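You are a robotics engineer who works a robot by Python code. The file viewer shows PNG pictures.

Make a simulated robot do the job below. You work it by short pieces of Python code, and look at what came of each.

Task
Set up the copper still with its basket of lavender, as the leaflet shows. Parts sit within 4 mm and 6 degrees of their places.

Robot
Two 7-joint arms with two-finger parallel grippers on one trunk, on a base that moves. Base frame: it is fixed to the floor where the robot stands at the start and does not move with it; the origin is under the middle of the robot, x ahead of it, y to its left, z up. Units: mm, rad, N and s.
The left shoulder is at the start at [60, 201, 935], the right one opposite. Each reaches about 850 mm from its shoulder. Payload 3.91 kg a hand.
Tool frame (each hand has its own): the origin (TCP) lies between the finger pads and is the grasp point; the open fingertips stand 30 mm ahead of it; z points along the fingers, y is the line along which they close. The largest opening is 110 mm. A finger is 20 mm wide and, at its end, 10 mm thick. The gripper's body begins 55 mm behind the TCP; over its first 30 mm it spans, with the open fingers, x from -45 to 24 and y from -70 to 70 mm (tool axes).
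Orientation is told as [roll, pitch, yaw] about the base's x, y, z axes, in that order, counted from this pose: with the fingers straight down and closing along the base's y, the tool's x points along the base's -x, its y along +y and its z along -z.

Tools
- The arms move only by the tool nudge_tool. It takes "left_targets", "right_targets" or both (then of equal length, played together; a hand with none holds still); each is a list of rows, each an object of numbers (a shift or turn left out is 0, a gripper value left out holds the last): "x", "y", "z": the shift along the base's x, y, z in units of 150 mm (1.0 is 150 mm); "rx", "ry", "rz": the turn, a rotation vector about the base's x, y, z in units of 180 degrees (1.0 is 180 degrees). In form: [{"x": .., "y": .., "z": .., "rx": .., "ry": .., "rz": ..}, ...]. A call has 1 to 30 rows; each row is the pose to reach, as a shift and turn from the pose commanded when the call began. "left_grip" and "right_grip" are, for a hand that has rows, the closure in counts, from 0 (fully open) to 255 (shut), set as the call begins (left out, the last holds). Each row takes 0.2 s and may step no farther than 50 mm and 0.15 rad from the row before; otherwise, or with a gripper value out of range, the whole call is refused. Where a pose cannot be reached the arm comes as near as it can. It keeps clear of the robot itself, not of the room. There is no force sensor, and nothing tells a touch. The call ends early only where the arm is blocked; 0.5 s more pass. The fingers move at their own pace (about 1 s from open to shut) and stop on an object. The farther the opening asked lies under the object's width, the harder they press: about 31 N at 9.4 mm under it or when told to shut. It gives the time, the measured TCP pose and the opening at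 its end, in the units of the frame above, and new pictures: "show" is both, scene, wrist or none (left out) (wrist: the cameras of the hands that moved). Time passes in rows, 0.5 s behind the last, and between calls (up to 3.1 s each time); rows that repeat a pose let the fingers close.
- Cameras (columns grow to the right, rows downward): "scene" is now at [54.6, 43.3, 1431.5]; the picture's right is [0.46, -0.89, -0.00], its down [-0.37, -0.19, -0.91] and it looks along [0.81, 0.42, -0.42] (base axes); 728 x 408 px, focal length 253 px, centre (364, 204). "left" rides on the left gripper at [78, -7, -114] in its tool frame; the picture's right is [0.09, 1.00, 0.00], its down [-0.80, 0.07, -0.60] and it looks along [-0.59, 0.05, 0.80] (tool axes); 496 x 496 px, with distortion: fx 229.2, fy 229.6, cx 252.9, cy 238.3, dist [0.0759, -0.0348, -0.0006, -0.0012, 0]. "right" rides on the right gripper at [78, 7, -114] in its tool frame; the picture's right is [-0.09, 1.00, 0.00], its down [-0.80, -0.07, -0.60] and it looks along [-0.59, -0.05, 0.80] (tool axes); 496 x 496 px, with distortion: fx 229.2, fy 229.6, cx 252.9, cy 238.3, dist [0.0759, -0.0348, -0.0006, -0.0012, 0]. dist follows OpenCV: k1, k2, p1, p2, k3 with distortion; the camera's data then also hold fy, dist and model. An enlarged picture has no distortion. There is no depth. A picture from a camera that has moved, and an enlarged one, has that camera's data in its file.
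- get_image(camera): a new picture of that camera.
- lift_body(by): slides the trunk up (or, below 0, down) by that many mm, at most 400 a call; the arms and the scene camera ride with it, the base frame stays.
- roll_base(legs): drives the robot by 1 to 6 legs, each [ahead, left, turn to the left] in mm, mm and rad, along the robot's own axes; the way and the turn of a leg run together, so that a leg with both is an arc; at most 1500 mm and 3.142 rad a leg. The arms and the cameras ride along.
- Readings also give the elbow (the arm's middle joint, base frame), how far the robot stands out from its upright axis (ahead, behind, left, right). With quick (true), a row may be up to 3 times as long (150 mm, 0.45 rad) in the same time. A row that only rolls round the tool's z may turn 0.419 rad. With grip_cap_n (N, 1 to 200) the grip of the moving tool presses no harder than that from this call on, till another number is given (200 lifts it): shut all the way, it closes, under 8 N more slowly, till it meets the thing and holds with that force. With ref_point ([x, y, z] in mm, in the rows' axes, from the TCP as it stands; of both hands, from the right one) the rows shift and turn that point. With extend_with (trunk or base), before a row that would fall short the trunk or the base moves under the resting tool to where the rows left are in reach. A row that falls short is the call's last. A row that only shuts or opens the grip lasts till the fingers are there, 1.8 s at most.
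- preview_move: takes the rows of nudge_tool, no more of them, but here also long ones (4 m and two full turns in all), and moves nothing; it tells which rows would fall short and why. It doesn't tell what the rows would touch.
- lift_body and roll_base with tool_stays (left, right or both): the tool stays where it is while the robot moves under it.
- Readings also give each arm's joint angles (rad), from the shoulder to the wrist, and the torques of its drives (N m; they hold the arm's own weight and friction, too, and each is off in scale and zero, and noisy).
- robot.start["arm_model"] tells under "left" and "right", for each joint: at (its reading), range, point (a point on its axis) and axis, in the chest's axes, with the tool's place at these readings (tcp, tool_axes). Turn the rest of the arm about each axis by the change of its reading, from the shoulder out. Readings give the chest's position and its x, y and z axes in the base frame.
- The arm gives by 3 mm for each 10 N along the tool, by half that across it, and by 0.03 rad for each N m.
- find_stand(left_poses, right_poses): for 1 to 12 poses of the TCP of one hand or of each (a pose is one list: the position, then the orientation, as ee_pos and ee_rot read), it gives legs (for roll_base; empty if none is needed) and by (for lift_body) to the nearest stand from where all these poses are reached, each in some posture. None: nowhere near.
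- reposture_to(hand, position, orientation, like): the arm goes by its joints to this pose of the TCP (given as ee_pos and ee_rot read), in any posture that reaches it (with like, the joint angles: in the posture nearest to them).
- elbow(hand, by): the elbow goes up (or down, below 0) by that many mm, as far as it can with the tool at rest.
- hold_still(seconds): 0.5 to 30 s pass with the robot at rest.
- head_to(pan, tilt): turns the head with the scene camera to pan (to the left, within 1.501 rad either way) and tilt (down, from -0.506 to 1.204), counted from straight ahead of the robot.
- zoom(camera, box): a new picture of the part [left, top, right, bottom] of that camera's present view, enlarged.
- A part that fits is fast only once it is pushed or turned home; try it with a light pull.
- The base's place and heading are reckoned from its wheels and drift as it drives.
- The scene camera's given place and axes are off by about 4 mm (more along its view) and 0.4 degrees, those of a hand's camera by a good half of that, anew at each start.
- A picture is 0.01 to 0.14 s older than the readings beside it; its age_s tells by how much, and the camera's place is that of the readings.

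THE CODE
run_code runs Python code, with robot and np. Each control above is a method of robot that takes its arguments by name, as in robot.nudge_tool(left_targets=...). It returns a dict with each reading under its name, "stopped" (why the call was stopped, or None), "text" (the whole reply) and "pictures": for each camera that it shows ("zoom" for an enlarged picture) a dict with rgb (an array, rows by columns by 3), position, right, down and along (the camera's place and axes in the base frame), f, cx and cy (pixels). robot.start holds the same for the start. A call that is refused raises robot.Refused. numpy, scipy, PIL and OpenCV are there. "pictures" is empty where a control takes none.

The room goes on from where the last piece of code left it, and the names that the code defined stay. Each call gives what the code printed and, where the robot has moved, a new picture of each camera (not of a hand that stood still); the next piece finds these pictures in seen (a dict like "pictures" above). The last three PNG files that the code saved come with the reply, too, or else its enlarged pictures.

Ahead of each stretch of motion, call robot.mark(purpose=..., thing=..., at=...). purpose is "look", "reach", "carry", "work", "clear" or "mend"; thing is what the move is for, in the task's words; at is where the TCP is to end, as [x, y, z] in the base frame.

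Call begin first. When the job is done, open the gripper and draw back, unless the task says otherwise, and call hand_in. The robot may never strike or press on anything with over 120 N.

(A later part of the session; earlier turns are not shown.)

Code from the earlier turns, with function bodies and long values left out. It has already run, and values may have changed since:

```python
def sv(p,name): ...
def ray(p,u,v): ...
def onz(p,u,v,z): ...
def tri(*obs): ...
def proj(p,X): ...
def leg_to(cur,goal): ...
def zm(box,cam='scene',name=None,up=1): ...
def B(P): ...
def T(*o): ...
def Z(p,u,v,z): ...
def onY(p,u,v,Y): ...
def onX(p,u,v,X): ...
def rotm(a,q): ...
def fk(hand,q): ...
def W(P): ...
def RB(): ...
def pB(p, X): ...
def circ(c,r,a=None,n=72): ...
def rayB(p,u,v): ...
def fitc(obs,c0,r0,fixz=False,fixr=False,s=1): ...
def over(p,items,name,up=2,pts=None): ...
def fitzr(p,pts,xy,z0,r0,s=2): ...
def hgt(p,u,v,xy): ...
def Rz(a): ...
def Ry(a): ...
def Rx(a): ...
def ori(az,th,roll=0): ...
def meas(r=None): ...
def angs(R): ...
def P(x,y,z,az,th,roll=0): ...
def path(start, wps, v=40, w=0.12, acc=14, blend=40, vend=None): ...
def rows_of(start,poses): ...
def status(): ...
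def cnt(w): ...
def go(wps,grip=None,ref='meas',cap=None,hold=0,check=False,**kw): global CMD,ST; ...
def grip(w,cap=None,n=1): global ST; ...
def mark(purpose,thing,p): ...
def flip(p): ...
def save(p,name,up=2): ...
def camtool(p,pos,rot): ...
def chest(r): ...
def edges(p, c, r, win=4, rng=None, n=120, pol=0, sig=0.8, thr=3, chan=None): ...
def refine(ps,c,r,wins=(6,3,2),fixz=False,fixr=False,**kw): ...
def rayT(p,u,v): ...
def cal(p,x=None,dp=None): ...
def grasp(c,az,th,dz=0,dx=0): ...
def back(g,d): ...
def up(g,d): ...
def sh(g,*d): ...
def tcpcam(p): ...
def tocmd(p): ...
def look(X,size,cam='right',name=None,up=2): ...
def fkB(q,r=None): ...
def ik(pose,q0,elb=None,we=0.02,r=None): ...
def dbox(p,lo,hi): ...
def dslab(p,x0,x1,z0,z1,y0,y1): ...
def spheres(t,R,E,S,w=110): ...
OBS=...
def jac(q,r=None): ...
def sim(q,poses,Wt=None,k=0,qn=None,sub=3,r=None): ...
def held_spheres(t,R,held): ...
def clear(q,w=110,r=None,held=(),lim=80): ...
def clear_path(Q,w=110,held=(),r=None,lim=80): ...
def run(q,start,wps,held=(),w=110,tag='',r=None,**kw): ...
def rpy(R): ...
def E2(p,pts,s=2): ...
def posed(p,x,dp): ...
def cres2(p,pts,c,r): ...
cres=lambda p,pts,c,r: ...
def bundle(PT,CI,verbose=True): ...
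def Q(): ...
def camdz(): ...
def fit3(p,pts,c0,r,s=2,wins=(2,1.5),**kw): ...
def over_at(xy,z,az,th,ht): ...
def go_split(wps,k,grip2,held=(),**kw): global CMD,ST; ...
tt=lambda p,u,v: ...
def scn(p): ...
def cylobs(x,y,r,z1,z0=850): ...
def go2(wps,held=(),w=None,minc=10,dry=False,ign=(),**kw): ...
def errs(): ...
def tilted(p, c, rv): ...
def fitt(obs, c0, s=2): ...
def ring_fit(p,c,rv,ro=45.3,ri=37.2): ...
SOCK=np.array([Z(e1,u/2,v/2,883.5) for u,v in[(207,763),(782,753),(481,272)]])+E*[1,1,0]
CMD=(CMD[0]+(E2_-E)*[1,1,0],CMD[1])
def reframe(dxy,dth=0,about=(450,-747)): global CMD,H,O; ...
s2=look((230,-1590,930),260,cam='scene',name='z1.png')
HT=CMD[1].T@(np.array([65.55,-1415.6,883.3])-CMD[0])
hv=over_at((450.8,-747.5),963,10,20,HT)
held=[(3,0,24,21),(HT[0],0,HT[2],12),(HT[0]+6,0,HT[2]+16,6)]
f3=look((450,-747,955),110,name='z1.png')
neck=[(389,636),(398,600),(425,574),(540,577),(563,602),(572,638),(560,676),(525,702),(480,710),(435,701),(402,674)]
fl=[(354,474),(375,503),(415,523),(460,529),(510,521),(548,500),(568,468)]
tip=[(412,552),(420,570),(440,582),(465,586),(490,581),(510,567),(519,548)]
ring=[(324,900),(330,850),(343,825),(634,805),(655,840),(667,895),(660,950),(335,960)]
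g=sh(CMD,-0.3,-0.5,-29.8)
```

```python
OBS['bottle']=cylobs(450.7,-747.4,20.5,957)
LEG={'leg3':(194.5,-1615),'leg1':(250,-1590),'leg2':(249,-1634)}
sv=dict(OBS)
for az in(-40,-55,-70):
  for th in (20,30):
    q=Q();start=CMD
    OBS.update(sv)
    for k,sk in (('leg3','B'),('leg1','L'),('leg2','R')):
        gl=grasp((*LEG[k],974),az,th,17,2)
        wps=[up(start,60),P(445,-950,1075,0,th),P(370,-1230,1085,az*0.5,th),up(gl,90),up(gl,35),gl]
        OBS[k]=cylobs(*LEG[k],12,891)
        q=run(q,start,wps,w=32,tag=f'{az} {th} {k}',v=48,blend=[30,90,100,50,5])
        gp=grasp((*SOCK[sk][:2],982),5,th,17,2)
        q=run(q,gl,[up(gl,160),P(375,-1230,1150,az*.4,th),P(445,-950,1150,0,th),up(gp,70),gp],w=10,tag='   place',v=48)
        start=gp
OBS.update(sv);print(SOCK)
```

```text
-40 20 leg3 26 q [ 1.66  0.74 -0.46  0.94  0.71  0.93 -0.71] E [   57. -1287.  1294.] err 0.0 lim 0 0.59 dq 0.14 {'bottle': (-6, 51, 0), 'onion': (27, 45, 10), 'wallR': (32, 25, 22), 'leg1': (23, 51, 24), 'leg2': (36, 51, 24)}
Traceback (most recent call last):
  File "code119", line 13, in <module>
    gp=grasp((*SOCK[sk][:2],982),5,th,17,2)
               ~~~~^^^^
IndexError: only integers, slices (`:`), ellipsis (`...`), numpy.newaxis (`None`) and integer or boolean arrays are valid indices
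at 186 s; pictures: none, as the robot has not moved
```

```python
OBS.update(sv);print(SOCK)
SK={'L':(425.6,-704.3),'R':(425.9,-790.6),'B':(500.6,-747.3)}
for az in(-20,-40,-55,-70):
  for th in (20,):
    q=Q();start=CMD
    OBS.update(sv)
    for k,sk in (('leg3','B'),('leg1','L'),('leg2','R')):
        gl=grasp((*LEG[k],974),az,th,17,2)
        wps=[up(start,60),P(445,-950,1075,0,th),P(370,-1230,1085,az*0.5,th),up(gl,90),up(gl,35),gl]
        OBS[k]=cylobs(*LEG[k],12,891)
        q=run(q,start,wps,w=32,tag=f'{az} {th} {k}',v=48,blend=[30,90,100,50,5])
        gp=grasp((*SK[sk],982),5,th,17,2)
        q=run(q,gl,[up(gl,160),P(375,-1230,1150,az*.4,th),P(445,-950,1150,0,th),up(gp,70),gp],w=10,tag='   place',v=48)
        start=gp
OBS.update(sv)
```

```text
[[ 425.64 -704.28  883.5 ]
 [ 425.9  -790.57  883.5 ]
 [ 500.62 -747.34  883.5 ]]
-20 20 leg3 26 q [ 1.75  0.78 -0.39  0.84  0.76  1.06 -1.08] E [   44. -1305.  1282.] err 0.0 lim 0 0.49 dq 0.16 {'bottle': (-6, 51, 0), 'onion': (27, 45, 9), 'wallR': (22, 25, 22), 'leg1': (29, 51, 24), 'leg2': (43, 47, 24)}
   place 28 q [ 0.2   1.26 -0.23  0.28 -0.27  1.19  0.46] E [ 156. -907. 1210.] err 0.0 lim 3 0.15 dq 0.32 {'wallR': (22, 25, 0), 'leg1': (34, 51, 0), 'leg2': (40, 47, 0), 'shelf': (-15, 21, 18), 'onion': (28, 14, 27), 'bottle': (27, 51, 27)}
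-20 20 leg1 25 q [ 1.7   0.77 -0.25  0.8   0.58  1.01 -0.9 ] E [   53. -1297.  1282.] err 0.0 lim 3 0.18 dq 0.36 {'onion': (27, 45, 9), 'bottle': (33, 51, 0), 'leg2': (6, 47, 23), 'can': (33, 51, 24)}
   place 27 q [ 0.06  1.07 -0.14  0.77 -0.47  1.    0.72] E [ 126. -905. 1283.] err 0.0 lim 0 0.53 dq 0.2 {'can': (42, 51, 0), 'leg2': (16, 47, 0), 'shelf': (-14, 21, 16), 'onion': (23, 45, 24), 'stackL': (20, 41, 24), 'bottle': (16, 47, 26)}
-20 20 leg2 26 q [ 1.82  0.96 -0.13  0.43  0.46  1.18 -0.81] E [   38. -1334.  1227.] err 0.0 lim 3 0.26 dq 0.26 {'onion': (23, 45, 1), 'stackL': (20, 41, 0), 'bottle': (18, 47, 0), 'wallR': (3, 25, 22), 'coil': (34, 51, 24), 'handleR': (44, 47, 25)}
   place 27 q [ 0.14  0.87 -0.18  1.08 -0.46  0.83  0.66] E [ 123. -958. 1328.] err 3.6 lim 3 0.03 dq 0.39 {'wallR': (3, 25, 0), 'coil': (36, 51, 0), 'shelf': (-15, 21, 18), 'onion': (23, 45, 24), 'bottle': (17, 51, 26)}
-40 20 leg3 26 q [ 1.66  0.74 -0.46  0.94  0.71  0.93 -0.71] E [   57. -1287.  1294.] err 0.0 lim 0 0.59 dq 0.14 {'bottle': (-6, 51, 0), 'onion': (27, 45, 10), 'wallR': (32, 25, 22), 'leg1': (23, 51, 24), 'leg2': (36, 51, 24)}
   place 28 q [ 0.2   1.26 -0.25  0.28 -0.25  1.19  0.46] E [ 155. -906. 1210.] err 0.0 lim 3 0.15 dq 0.32 {'wallR': (32, 25, 0), 'leg1': (33, 51, 0), 'leg2': (37, 51, 0), 'shelf': (-15, 21, 18), 'onion': (28, 14, 27), 'bottle': (27, 51, 27)}
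-40 20 leg1 25 q [ 1.61  0.74 -0.35  0.89  0.53  0.9  -0.52] E [   67. -1279.  1293.] err 0.0 lim 3 0.18 dq 0.36 {'onion': (27, 45, 10), 'bottle': (33, 51, 0), 'leg2': (12, 47, 23), 'can': (29, 51, 24)}
   place 27 q [ 0.05  1.07 -0.18  0.77 -0.43  0.99  0.71] E [ 123. -902. 1284.] err 0.0 lim 0 0.63 dq 0.17 {'can': (40, 51, 0), 'leg2': (17, 47, 0), 'shelf': (-14, 21, 16), 'onion': (23, 45, 24), 'stackL': (20, 41, 24), 'bottle': (16, 47, 26)}
-40 20 leg2 26 q [ 1.74  0.88 -0.25  0.58  0.45  1.04 -0.46] E [   54. -1315.  1249.] err 0.0 lim 3 0.45 dq 0.22 {'onion': (23, 45, 1), 'stackL': (20, 41, 0), 'bottle': (18, 47, 0), 'wallR': (13, 25, 22), 'coil': (27, 51, 24)}
   place 27 q [ 0.19  0.87 -0.09  1.08 -0.54  0.84  0.7 ] E [ 128. -968. 1325.] err 0.0 lim 3 0.2 dq 0.34 {'wallR': (13, 25, 0), 'coil': (33, 51, 0), 'shelf': (-15, 21, 18), 'onion': (23, 45, 24), 'bottle': (17, 51, 26)}
-55 20 leg3 26 q [ 1.59  0.73 -0.53  0.97  0.64  0.88 -0.39] E [   69. -1275.  1295.] err 0.0 lim 0 0.66 dq 0.13 {'bottle': (-6, 51, 0), 'onion': (26, 45, 10), 'wallR': (42, 25, 22), 'leg1': (22, 51, 24), 'leg2': (30, 51, 24)}
   place 28 q [ 0.2   1.26 -0.27  0.28 -0.23  1.19  0.46] E [ 155. -905. 1210.] err 0.0 lim 3 0.15 dq 0.32 {'wallR': (42, 25, 0), 'leg1': (32, 51, 0), 'leg2': (34, 51, 0), 'shelf': (-15, 21, 18), 'onion': (28, 14, 27), 'bottle': (27, 51, 27)}
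-55 20 leg1 25 q [ 1.53  0.74 -0.44  0.91  0.47  0.87 -0.19] E [   80. -1266.  1292.] err 0.0 lim 3 0.18 dq 0.36 {'onion': (26, 45, 10), 'bottle': (33, 51, 0), 'leg2': (17, 47, 23), 'can': (28, 51, 24), 'coil': (42, 51, 23)}
   place 27 q [ 0.04  1.07 -0.22  0.77 -0.39  0.99  0.7 ] E [ 121. -899. 1284.] err 0.0 lim 3 0.69 dq 0.16 {'can': (40, 51, 0), 'leg2': (19, 47, 0), 'shelf': (-14, 21, 16), 'onion': (23, 45, 24), 'stackL': (20, 41, 24), 'bottle': (16, 47, 26)}
-55 20 leg2 26 q [ 1.67  0.87 -0.35  0.61  0.43  1.   -0.16] E [   67. -1303.  1252.] err 0.0 lim 3 0.49 dq 0.21 {'onion': (23, 45, 1), 'stackL': (20, 41, 0), 'bottle': (18, 47, 0), 'wallR': (23, 25, 22), 'coil': (23, 51, 24)}
   place 27 q [ 0.16  0.87 -0.15  1.08 -0.49  0.83  0.68] E [ 124. -962. 1327.] err 0.0 lim 3 0.27 dq 0.3 {'wallR': (23, 25, 0), 'coil': (26, 41, 0), 'shelf': (-15, 21, 18), 'onion': (23, 45, 24), 'bottle': (17, 51, 26)}
-70 20 leg3 26 q [ 1.53  0.74 -0.6   0.96  0.57  0.87 -0.05] E [   81. -1266.  1291.] err 0.0 lim 0 0.72 dq 0.14 {'bottle': (-6, 51, 0), 'onion': (27, 45, 10), 'leg1': (22, 51, 24), 'leg2': (25, 51, 24)}
   place 28 q [ 0.19  1.26 -0.29  0.28 -0.21  1.19  0.45] E [ 154. -905. 1210.] err 0.0 lim 3 0.15 dq 0.32 {'leg1': (33, 51, 0), 'leg2': (32, 51, 0), 'shelf': (-15, 21, 18), 'onion': (29, 14, 27), 'bottle': (27, 51, 27)}
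-70 20 leg1 25 q [ 1.46  0.76 -0.54  0.88  0.42  0.89  0.14] E [   93. -1256.  1286.] err 0.0 lim 3 0.18 dq 0.36 {'onion': (27, 45, 10), 'bottle': (33, 51, 0), 'leg2': (23, 47, 23), 'can': (29, 51, 24), 'coil': (37, 51, 23)}
   place 27 q [ 0.02  1.07 -0.27  0.77 -0.35  0.98  0.68] E [ 118. -895. 1285.] err 0.0 lim 3 0.66 dq 0.17 {'can': (41, 51, 0), 'coil': (43, 51, 0), 'leg2': (22, 47, 0), 'shelf': (-14, 21, 16), 'onion': (23, 45, 24), 'stackL': (20, 41, 24), 'bottle': (16, 47, 26)}
-70 20 leg2 26 q [ 1.61  0.89 -0.46  0.59  0.4   1.03  0.16] E [   81. -1294.  1245.] err 0.0 lim 3 0.46 dq 0.22 {'onion': (23, 45, 1), 'stackL': (20, 41, 0), 'bottle': (18, 47, 0), 'wallR': (36, 25, 22), 'coil': (12, 41, 25)}
   place 27 q [ 0.13  0.87 -0.22  1.08 -0.42  0.82  0.64] E [ 120. -954. 1329.] err 0.0 lim 3 0.22 dq 0.33 {'wallR': (36, 25, 0), 'coil': (14, 41, 0), 'shelf': (-15, 21, 18), 'onion': (23, 45, 24), 'bottle': (17, 51, 26)}
at 186 s; pictures: none, as the robot has not moved
```

```python
def heldleg(th,dz=15,L=108):
    c=np.array([0,0,dz]);d=np.array([np.sin(np.radians(th)),0,np.cos(np.radians(th))])
    return [(*(c+d*s),6) for s in np.linspace(0,L-5,7)]
th=30
q=Q();start=CMD
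OBS.update(sv)
for k,sk,az in (('leg3','B',-50),('leg1','L',-60),('leg2','R',-58)):
    gl=grasp((*LEG[k],972),az,th,15,0)
    wps=[up(start,60),P(440,-950,1075,0,th),P(360,-1240,1080,az*0.5,th),up(gl,80),up(gl,35),gl]
    OBS[k]=cylobs(*LEG[k],12,891)
    q=run(q,start,wps,w=32,tag=f'{az} {th} {k}',v=48,blend=[30,90,100,50,5])
    gp=grasp((*SK[sk],980),10,th,15,0)
    ok=OBS.pop(k)
    q=run(q,gl,[up(gl,100),P(350,-1250,1100,az*.4,th),P(445,-950,1105,0,th),up(gp,112),up(gp,20),gp],w=10,tag='   place',v=48,held=heldleg(th),blend=[55,100,100,25,5])
    OBS[k]=ok;OBS['st'+sk]=cylobs(*SK[sk],5,994)
    start=gp
for k in ('stB','stL','stR'):OBS.pop(k)
OBS.update(sv)
```

```text
-50 30 leg3 25 q [ 1.65  0.64 -0.38  1.19  0.78  0.59 -0.69] E [   51. -1272.  1320.] err 0.0 lim 0 0.61 dq 0.18 {'bottle': (-6, 51, 0), 'onion': (-3, 45, 9), 'leg1': (22, 51, 23), 'leg2': (32, 51, 23)}
   place 27 q [ 0.14  1.08 -0.28  0.74 -0.36  0.77  0.51] E [ 139. -919. 1271.] err 0.0 lim 3 0.61 dq 0.22 {'leg1': (32, 51, 0), 'leg2': (35, 51, 0), 'onion': (15, 45, 14), 'shelf': (44, 20, 20), 'bottle': (23, 61, 23)}
-60 30 leg1 25 q [ 1.49  0.66 -0.39  1.14  0.41  0.53 -0.11] E [   75. -1251.  1316.] err 0.0 lim 3 0.69 dq 0.2 {'bottle': (29, 51, 0), 'stB': (4, 47, 0), 'onion': (-5, 45, 10), 'leg2': (19, 47, 23), 'can': (27, 51, 24), 'coil': (40, 51, 23)}
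   place 27 q [-0.01  0.99 -0.26  1.03 -0.57  0.68  0.81] E [ 107. -905. 1312.] err 0.0 lim 0 0.76 dq 0.12 {'can': (30, 61, 4), 'coil': (45, 51, 0), 'leg2': (21, 47, 0), 'leg3': (43, 61, 0), 'onion': (7, 45, 23), 'bottle': (13, 47, 26), 'stackL': (31, 41, 23)}
-58 30 leg2 26 q [ 1.63  0.75 -0.28  0.92  0.39  0.64 -0.15] E [   64. -1285.  1288.] err 0.0 lim 0 0.62 dq 0.15 {'onion': (-3, 45, 10), 'stackL': (31, 41, 0), 'bottle': (14, 47, 0), 'stL': (4, 47, 0), 'wallR': (40, 25, 22), 'coil': (22, 51, 24), 'handleR': (45, 47, 25)}
   place 26 q [ 0.13  0.81 -0.18  1.29 -0.71  0.56  0.83] E [ 113. -969. 1345.] err 0.0 lim 0 0.62 dq 0.16 {'wallR': (40, 25, 0), 'coil': (31, 51, 0), 'handleR': (40, 61, 0), 'leg3': (40, 61, 0), 'leg1': (26, 61, 0), 'can': (22, 61, 5), 'onion': (7, 45, 22), 'bottle': (14, 51, 25)}
at 186 s; pictures: none, as the robot has not moved
```

```python
mark('clear','funnel',up(CMD,60))
grip(54)
f5=look((450,-747,935),100,name='z0.png')
gl=grasp((*LEG['leg3'],972),-50,30,15,0)
mark('reach','brass leg',gl)
go2([up(CMD,55),P(455,-960,1065,0,20),P(385,-1250,1075,-22,25),up(gl,85),up(gl,38)],v=46,blend=[30,90,100,45],ign=('bottle','leg3'),vend=10)
l1=look((194.5,-1615,940),150,name='z1.png');print(errs())
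```

```text
t 187.2 tcp [ 444.99 -748.79  974.9 ] az,tilt,roll [9.76, 20.0, 0.22] err [-0.92  0.13 -0.7 ] w 54.1 elbow [ 123.48 -911.1  1286.4 ] q [0.066, 1.056, -0.384, 0.841, -0.162, 0.86, 0.442] chest z 1135.4 stopped None
plan 26 q [ 1.64  0.58 -0.39  1.17  0.71  0.66 -0.62] lim 0 0.61 dq 0.12 {'onion': (28, 45, 10), 'leg1': (18, 51, 25), 'leg2': (35, 51, 25)}
t 193.4 tcp [  188.39 -1609.1   1022.  ] az,tilt,roll [-50.02, 30.2, 0.3] err [-1.29  0.15 -0.99] w 54.1 elbow [   39.28 -1264.17  1342.8 ] q [1.648, 0.571, -0.384, 1.19, 0.719, 0.644, -0.641] chest z 1135.8 stopped None
[-2.1   0.2  -0.17]
at 193 s; pictures: scene, right, z0.png, z1.png
```

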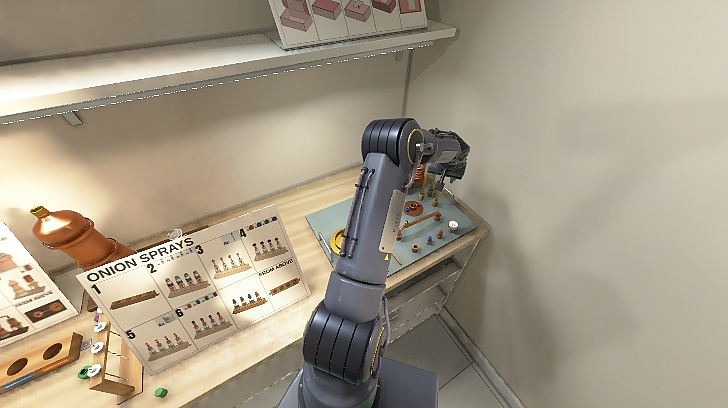

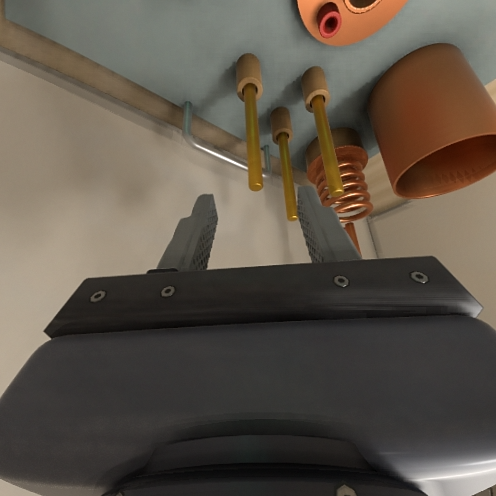

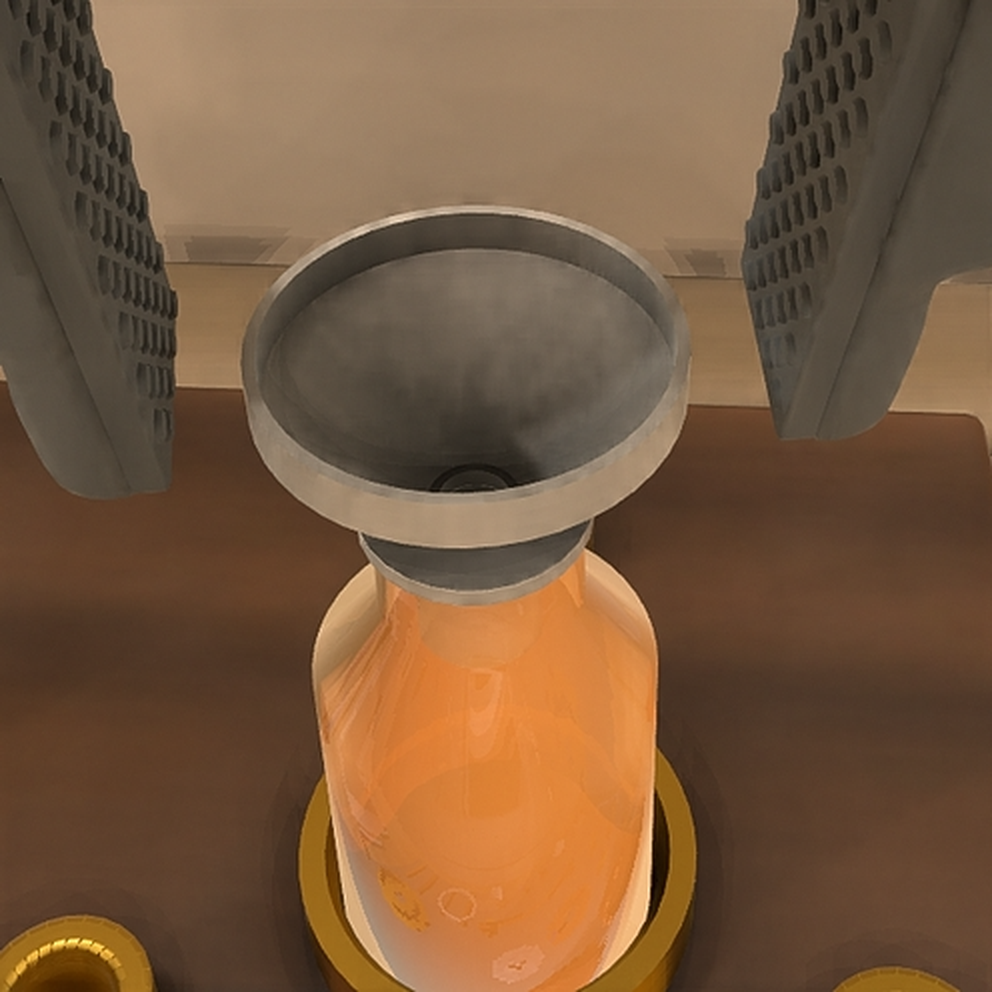

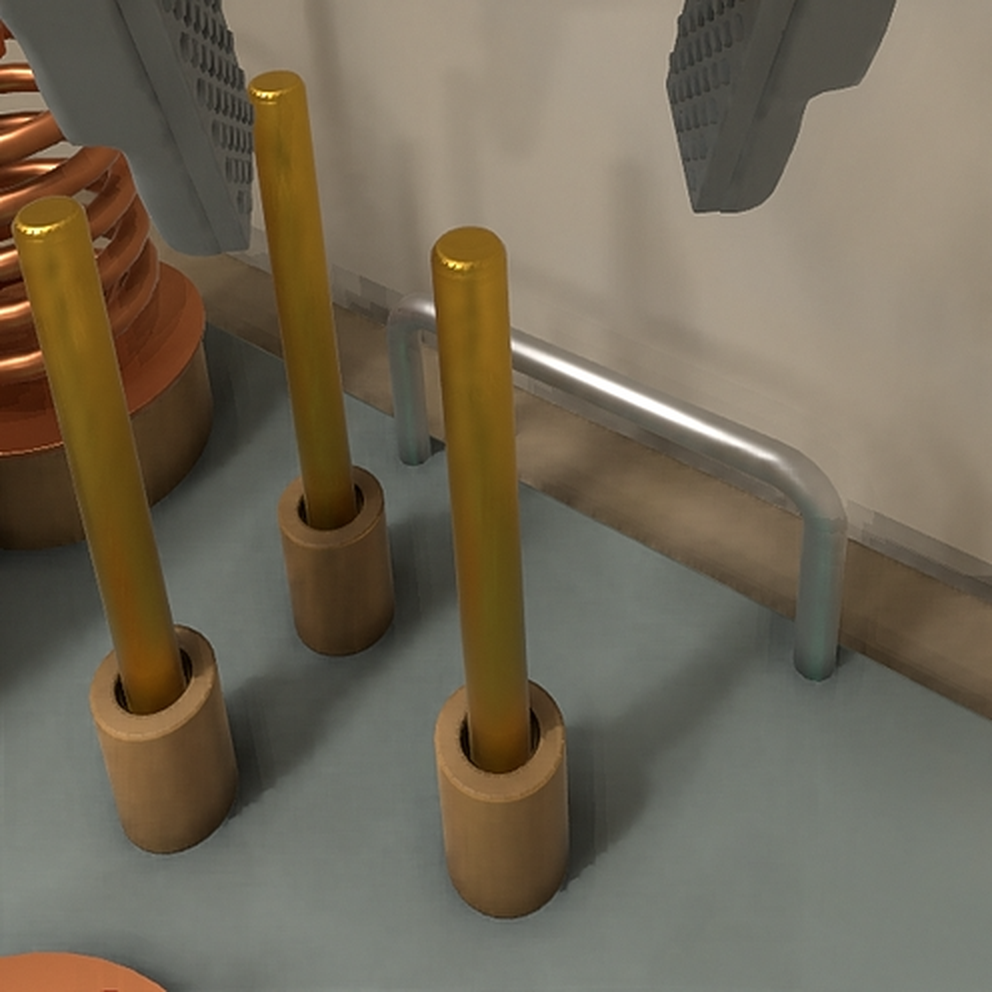

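```python
s2c=scn(s2)
for k,hb,top,ht in (('leg3',[(448,880),(462,902),(485,914),(510,917),(535,911),(555,896),(567,872)],(468,245),(500,738)),('leg1',[(120,822),(135,843),(162,853),(195,848),(220,830),(237,800)],(49,214),(153,680)),('leg2',[(296,630),(312,649),(338,656),(368,649),(388,631)],(277,85),(331,504))):
    c,r,e=fitc([E2(l1,hb)],np.array([*LEG[k],863.6]),11,fixz=True)
    print(k,c,round(r,2),'top',hgt(l1,top[0]/2,top[1]/2,c[:2]),'holder top',hgt(l1,ht[0]/2,ht[1]/2,c[:2]))
print(T((l1,468/2,245/2),(s2c,1056/2,204/2)),T((l1,49/2,214/2),(s2c,727/2,70/2)))
print(T((l1,500/2,738/2),(s2c,941/2,602/2)),T((l1,153/2,680/2),(s2c,638/2,468/2)),T((l1,331/2,504/2),(s2c,826/2,385/2)))
print('leg dia',np.linalg.norm(hgt(l1,432/2,280/2,LEG['leg3'])-hgt(l1,508/2,280/2,LEG['leg3'])))
```

```text
leg3 [  197.4  -1616.84   863.6 ] 11.13 top [  197.31 -1616.91   987.14] holder top [  197.29 -1616.93   891.1 ]
leg1 [  251.48 -1591.91   863.6 ] 10.86 top [  251.61 -1591.68   987.27] holder top [  251.73 -1591.46   892.8 ]
leg2 [  251.5  -1636.58   863.6 ] 10.71 top [  251.49 -1636.6    986.86] holder top [  251.63 -1636.44   892.93]
(array([  183.95, -1600.71,  1002.22]), [0.4, 0.4]) (array([  250.25, -1590.65,   987.85]), [0.4, 0.4])
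(array([  197.57, -1618.3 ,   889.25]), [0.6, 0.6]) (array([  251.31, -1591.63,   891.98]), [0.8, 0.8]) (array([  251.26, -1636.74,   892.12]), [0.8, 0.8])
leg dia 9.815309516014882
at 193 s; pictures: none, as the robot has not moved
```

```python
LEG={'leg3':(195.5,-1616.7),'leg1':(249.6,-1591.6),'leg2':(249.6,-1636.4)}
for k in LEG:OBS[k]=cylobs(*LEG[k],6,988)
gl=grasp((196.3,-1616.8,972),-50,30,15,0)
mark('reach','brass leg',gl)
go2([gl],v=30,grip=26,ign=('leg3',),vend=8,w=40)
l2=look((196,-1616.8,935),150,name='z1.png');print(errs())
print(hgt(l2,248,248,(196.3,-1616.8)))
over(l2,[circ((196.3,-1616.8,987),5),circ((196.3,-1616.8,892),10.8)],'z1.png')
```

```text
plan 4 q [ 1.65  0.64 -0.36  1.18  0.75  0.58 -0.66] lim 0 0.6 dq 0.03 {'leg1': (14, 51, 3), 'leg2': (28, 51, 2)}
t 194.7 tcp [  190.03 -1610.05   984.1 ] az,tilt,roll [-49.96, 30.08, 0.2] err [-1.45  1.   -0.89] w 39.2 elbow [   45.61 -1274.19  1317.6 ] q [1.665, 0.639, -0.349, 1.187, 0.752, 0.583, -0.675] chest z 1135.8 stopped None
[-1.4   1.07 -0.18]
[  193.2  -1619.07   939.64]
at 195 s; pictures: scene, right, z1.png
```

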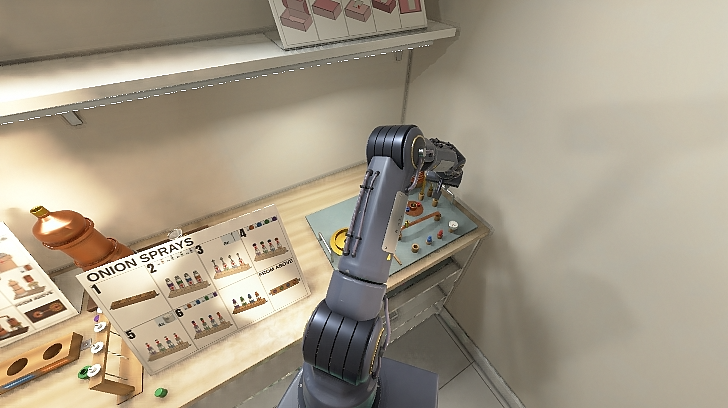

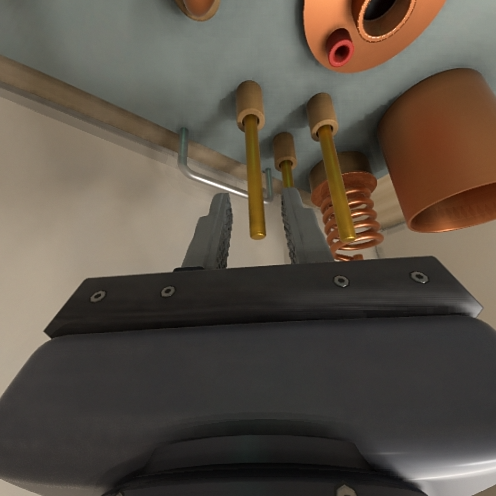

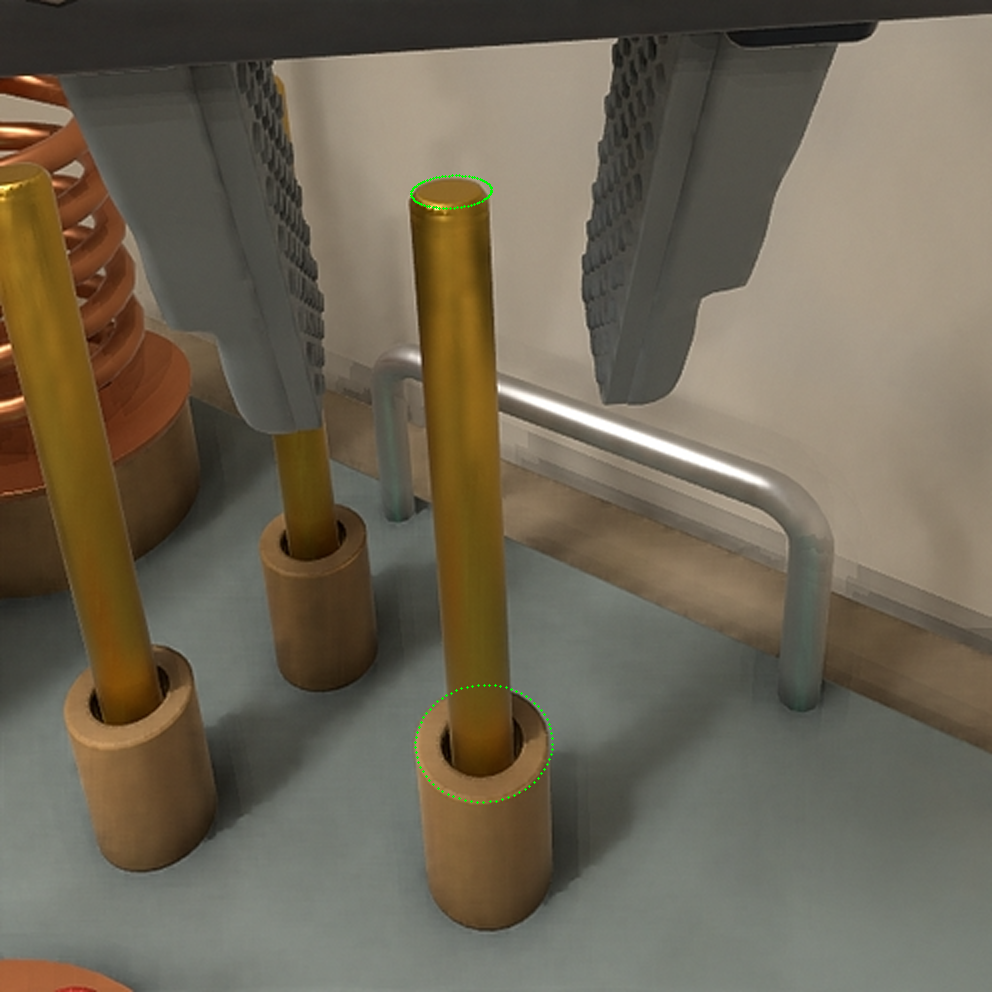

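```python
grip(0,cap=25)
l3=look((196,-1616.8,935),150,name='z1.png');print(errs())
over(l3,[circ((196.3,-1616.8,987),5),circ((196.3,-1616.8,892),10.8),circ((196.3,-1616.8,892),5)],'z1.png')
```

```text
t 196.6 tcp [  190.04 -1609.91   984.  ] az,tilt,roll [-49.85, 29.91, 0.2] err [-1.44  1.14 -0.99] w 9.2 elbow [   45.61 -1274.19  1317.6 ] q [1.663, 0.639, -0.351, 1.187, 0.75, 0.583, -0.675] chest z 1135.8 stopped None
[-1.49  0.45 -0.59]
at 197 s; pictures: scene, right, z1.png
```

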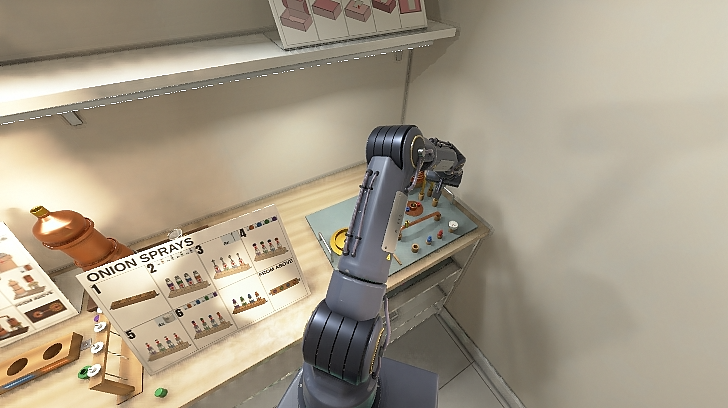

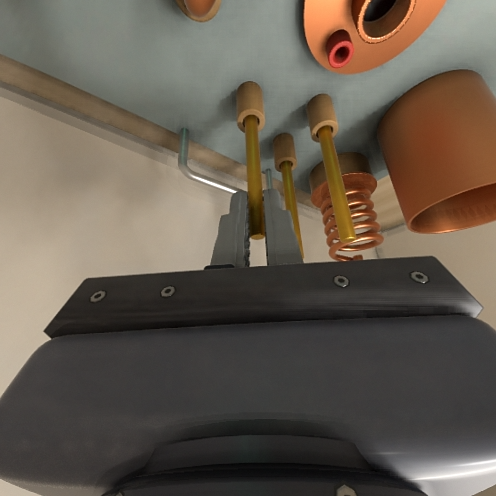

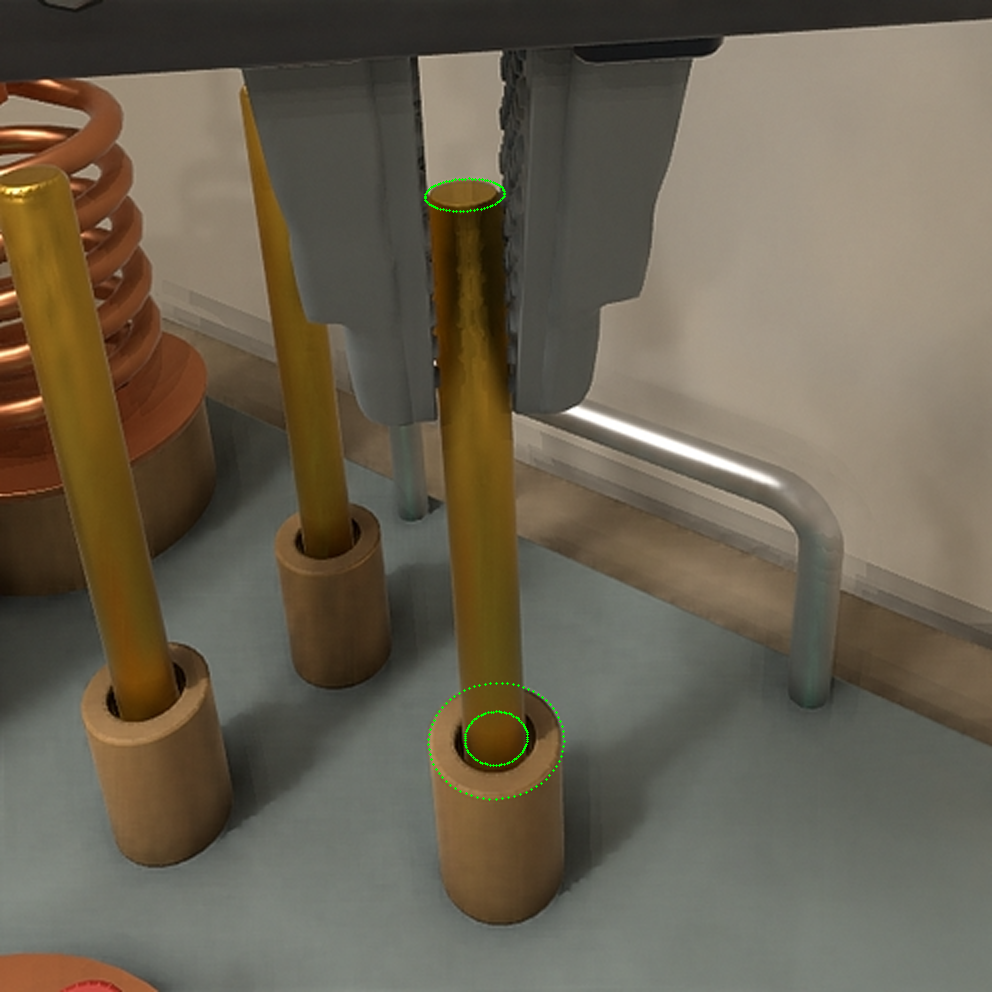

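```python
HT=CMD[1].T@(np.array([196.3,-1616.8,863.8])-CMD[0]);print(HT)
OBS['leg3']=cylobs(*LEG['leg3'],12,892)
hv=over_at(SK['B'],891,38,30,HT)
wps=[up(CMD,100),P(370,-1250,1098,-15,30),P(475,-930,1098,25,30),up(hv,50),hv]
go2(wps,v=46,blend=[55,100,90,35],ign=('leg3',),held=heldleg(30),vend=8,dry=True)
```

```text
[ 54.1   0.  108.7]
plan 28 q [ 0.28  1.02 -0.09  0.73 -0.17  0.77 -0.2 ] lim 0 0.6 dq 0.12 {'leg1': (29, 51, 0), 'leg2': (31, 51, 0), 'onion': (31, 45, 16), 'bottle': (23, 60, 24), 'wallB': (38, 25, 24)}
at 197 s; pictures: none, as the robot has not moved
```

```python
mark('carry','brass leg',over_at(SK['B'],871.5,38,30,HT))
go2(wps,v=46,blend=[55,100,90,35],ign=('leg3',),held=heldleg(30),vend=8)
l4=look((500,-747,890),70,name='z1.png');print(errs())
l4b=look((500,-747,945),170,name='z0.png')
over(l4,[circ((*SK['B'],883.5),9.5),circ((*SK['B'],891),5)],'z1.png')
```

```text
plan 28 q [ 0.28  1.02 -0.09  0.73 -0.17  0.77 -0.2 ] lim 0 0.6 dq 0.12 {'leg1': (29, 51, 0), 'leg2': (31, 51, 0), 'onion': (31, 45, 16), 'bottle': (23, 60, 24), 'wallB': (38, 25, 24)}
t 203.2 tcp [ 492.27 -750.78 1013.4 ] az,tilt,roll [37.76, 30.31, 0.4] err [-2.42  1.14  1.21] w 9.2 elbow [ 150.81 -964.08 1281.8 ] q [0.276, 0.995, -0.087, 0.768, -0.161, 0.754, -0.195] chest z 1136.6 stopped None
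[-1.15  0.5   2.08]
at 203 s; pictures: scene, right, z0.png, z1.png
```

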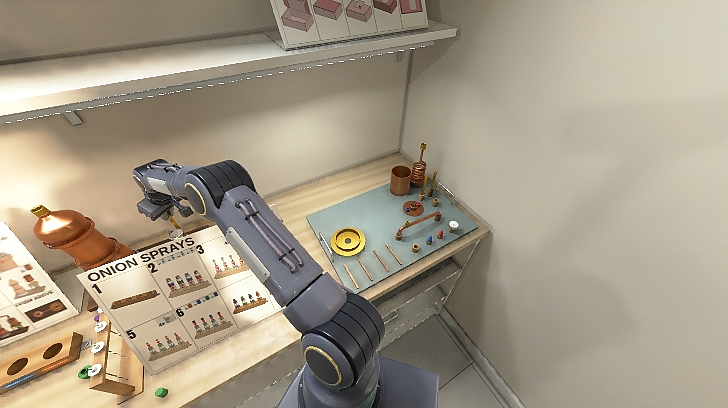

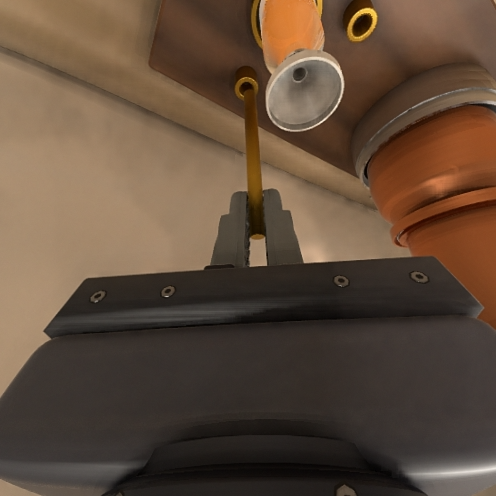

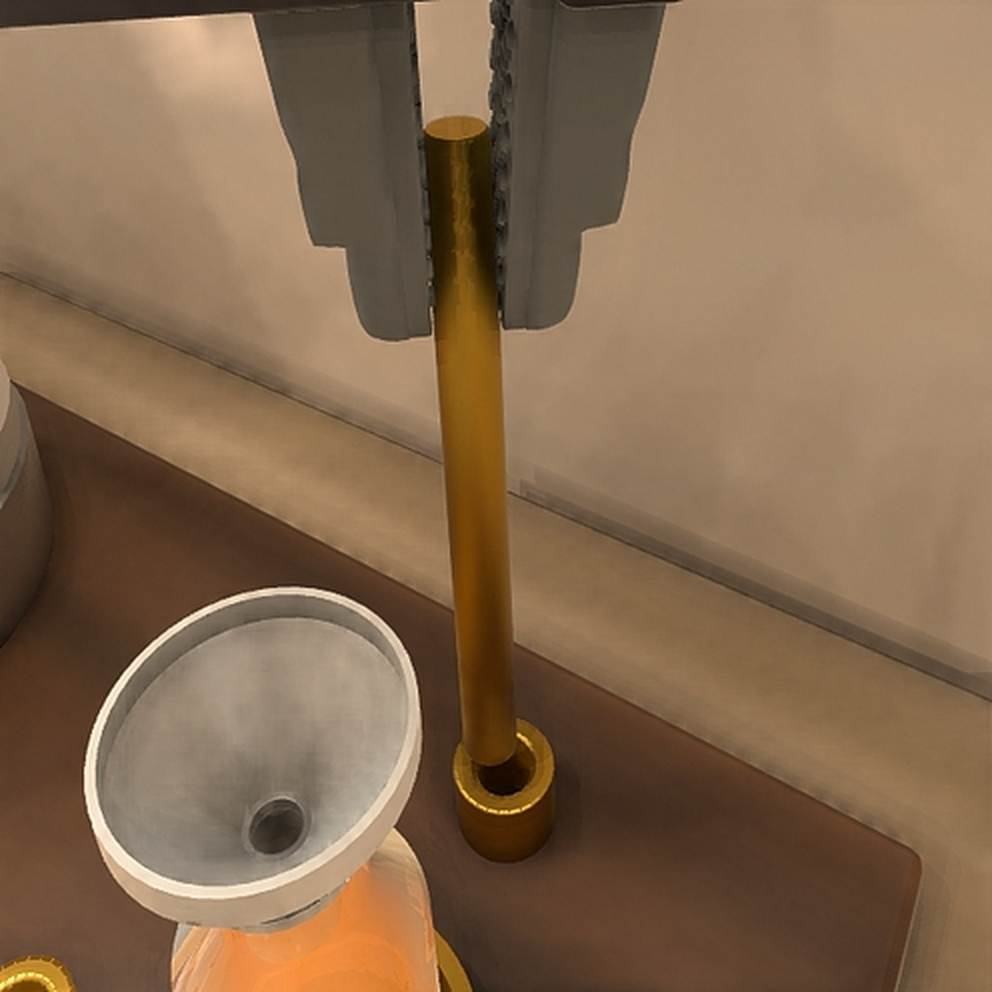

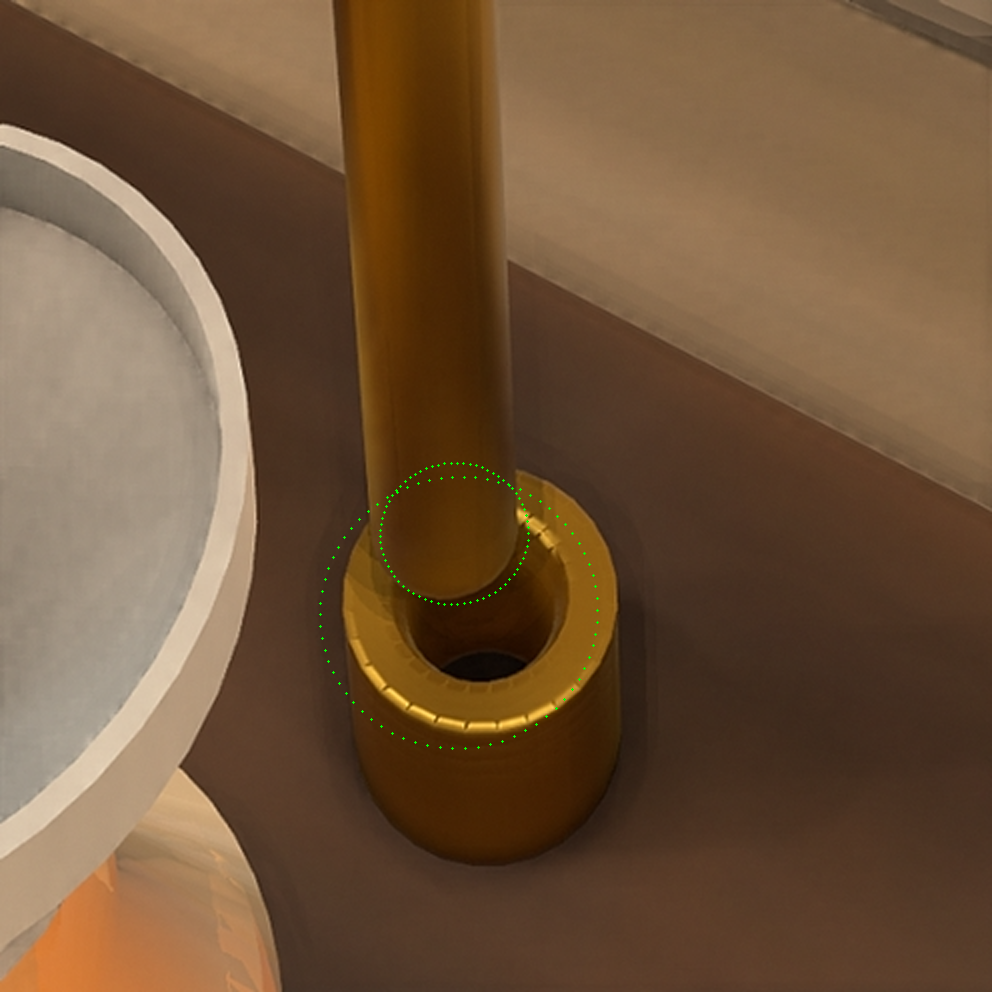

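```python
st=[(344,605),(357,545),(520,470),(575,497),(608,550),(617,600),(600,670),(550,720),(480,735),(410,715),(362,668)]
sb=[(362,780),(385,822),(430,854),(490,865),(550,850),(595,812),(616,760)]
lb=[(372,545),(385,575),(410,594),(442,601),(480,592),(505,568),(518,535)]
for z in(880.5,881.5,882.5,883.5):print(fitc([E2(l4,st)],np.array([500,-747,z]),9.5,fixz=True))
print('base',fitc([E2(l4,sb)],np.array([500,-747,869.5]),9.5,fixz=True))
for z in(891,891.7):print('leg',fitc([E2(l4,lb)],np.array([500,-747,z]),5,fixz=True))
print('top',Z(l4b,457/2,128/2,891+123.3))
rimf=[(85,790),(105,700),(170,625),(230,595),(290,586),(360,604),(405,655),(422,720),(400,800),(340,865),(270,893),(200,897),(135,875),(97,835)]
print('funnel',fit3(l4b,rimf,(450,-747,955),20,wins=None))
```

```text
(array([ 503.79, -746.99,  880.5 ]), np.float64(9.625832243502678), 0.09494083510028614)
(array([ 503.23, -747.39,  881.5 ]), np.float64(9.574924837196308), 0.09443849290141211)
(array([ 502.66, -747.78,  882.5 ]), np.float64(9.524017401216845), 0.09393615400917717)
(array([ 502.09, -748.18,  883.5 ]), np.float64(9.473109934178721), 0.09343381948989628)
base (array([ 502.15, -747.9 ,  869.5 ]), np.float64(9.462133606397828), 0.05566020379627535)
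leg (array([ 500.36, -746.62,  891.  ]), np.float64(4.9773039421770005), 0.024272556503697546)
leg (array([ 499.96, -746.92,  891.7 ]), np.float64(4.957792018124994), 0.024177403207528904)
top [ 500.47 -747.56 1014.3 ]
funnel (array([ 450.26, -748.61,  955.7 ]), 0.32)
at 203 s; pictures: none, as the robot has not moved
```

```python
g=sh(CMD,2.0,-0.8,-6.5)
go2([g],v=10,acc=6,vend=4,held=heldleg(30))
l5=look((502,-747.5,885),60,name='z1.png');print(errs())
```

```text
plan 3 q [ 0.28  1.02 -0.09  0.74 -0.16  0.76 -0.2 ] lim 3 0.71 dq 0.02 {'wallB': (36, 25, 1), 'bottle': (24, 58, 0)}
t 204.3 tcp [ 495.87 -752.   1006.2 ] az,tilt,roll [37.76, 30.31, 0.4] err [-0.82  0.72  0.51] w 9.2 elbow [ 156.   -966.17 1278.4 ] q [0.283, 1.012, -0.086, 0.756, -0.159, 0.75, -0.201] chest z 1136.6 stopped None
[-0.34  0.31  1.39]
at 204 s; pictures: scene, right, z1.png
```

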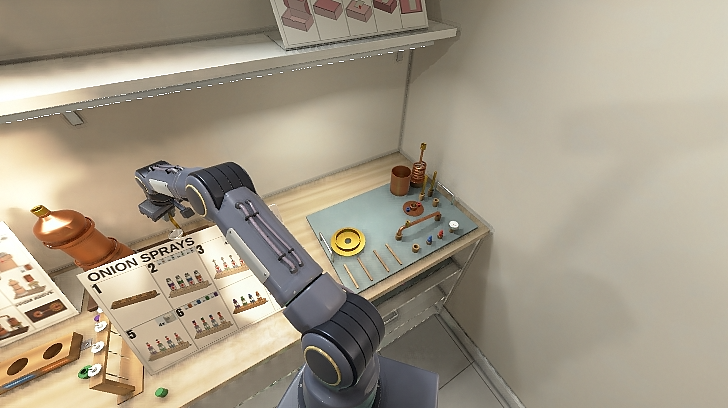

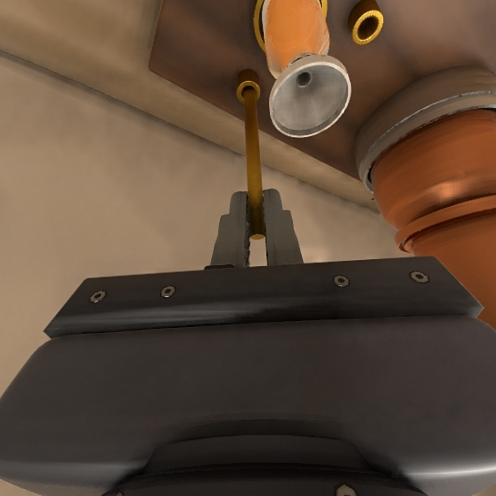

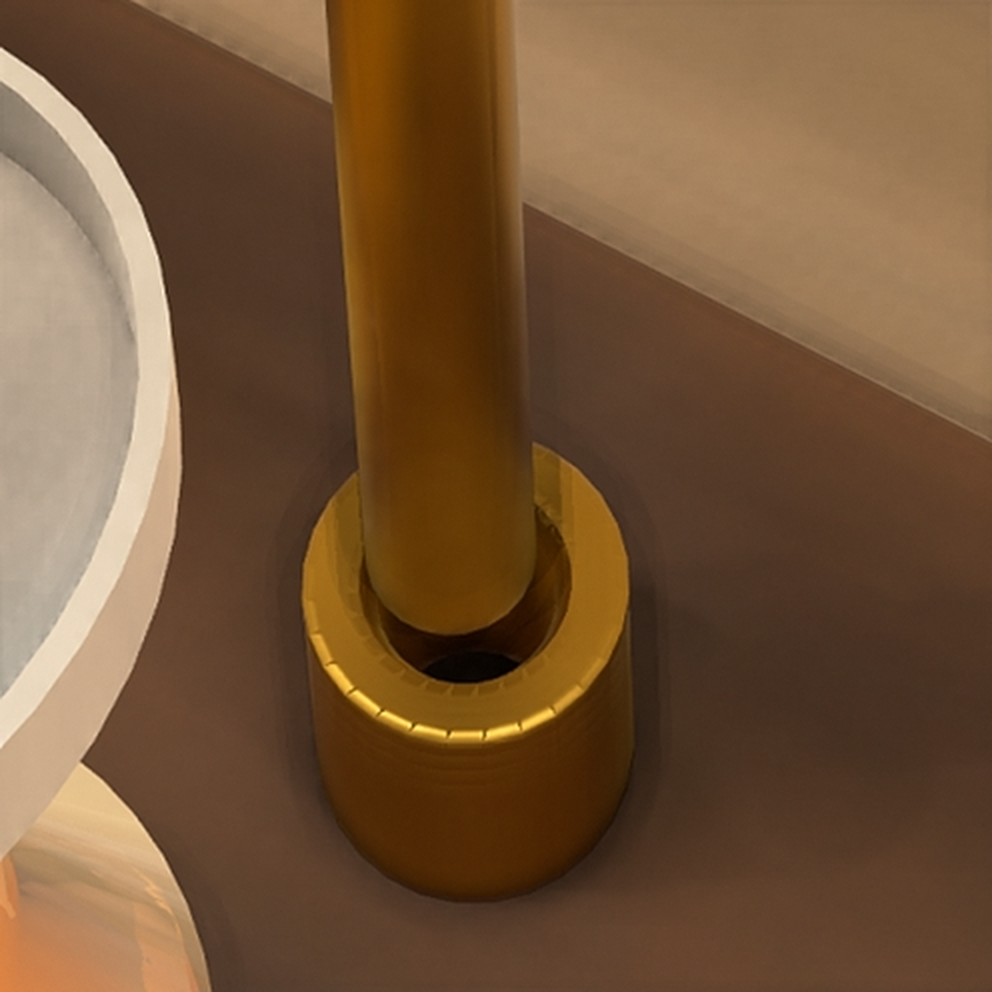

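```python
st=[(303,590),(318,525),(356,472),(535,443),(585,475),(620,525),(631,585),(610,668),(550,727),(465,746),(385,725),(328,670)]
sb=[(325,795),(355,855),(410,892),(478,904),(550,886),(605,838),(632,770)]
lb=[(368,570),(385,606),(415,628),(452,635),(495,624),(522,597),(534,560)]
for z in(881.5,882.5,883.5):print(fitc([E2(l5,st)],np.array([500,-747,z]),9.5,fixz=True))
print('base',fitc([E2(l5,sb)],np.array([500,-747,870.1]),9.5,fixz=True))
for z in(884.5,885.2):print('leg',fitc([E2(l5,lb)],np.array([500,-747,z]),5,fixz=True))
```

```text
(array([ 502.99, -747.93,  881.5 ]), np.float64(9.627573208961707), 0.05843410491288734)
(array([ 502.42, -748.35,  882.5 ]), np.float64(9.574625829835707), 0.058112640859459795)
(array([ 501.84, -748.76,  883.5 ]), np.float64(9.52167841464808), 0.05779117908090087)
base (array([ 501.49, -748.84,  870.1 ]), np.float64(9.437688549879494), 0.05477774122780158)
leg (array([ 502.14, -747.47,  884.5 ]), np.float64(4.863434674826537), 0.025085081714477996)
leg (array([ 501.73, -747.76,  885.2 ]), np.float64(4.844396395829013), 0.02498688401414299)
at 204 s; pictures: none, as the robot has not moved
```

```python
g=sh(CMD,0.0,-0.6,-15.5)
go2([g],v=10,acc=6,vend=3,held=heldleg(30))
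l6=look((502,-748,945),170,name='z1.png');print(errs());camdz()
print('top',hgt(l6,248,60,(502,-748)))
```

```text
plan 4 q [ 0.29  1.04 -0.09  0.76 -0.16  0.73 -0.21] lim 3 0.71 dq 0.01 {'wallB': (36, 25, 0), 'bottle': (19, 51, 3)}
t 205.5 tcp [ 495.9  -751.57  993.2 ] az,tilt,roll [37.82, 30.2, 0.2] err [-0.79  1.74  3.01] w 9.2 elbow [ 159.22 -964.52 1270.9 ] q [0.29, 1.028, -0.087, 0.768, -0.159, 0.719, -0.202] chest z 1136.6 stopped None
[-0.36  0.91  3.82]
cam-cmd [0.52 1.54 4.15] meas-cmd [-0.79  1.74  3.01] fk-cmd [-0.82 -0.55  4.31] tq [-8.31, -16.67, 0.85, -4.11, 0.01, -0.52, 0.13]
top [ 505.29 -752.96 1008.16]
at 205 s; pictures: scene, right, z1.png
```

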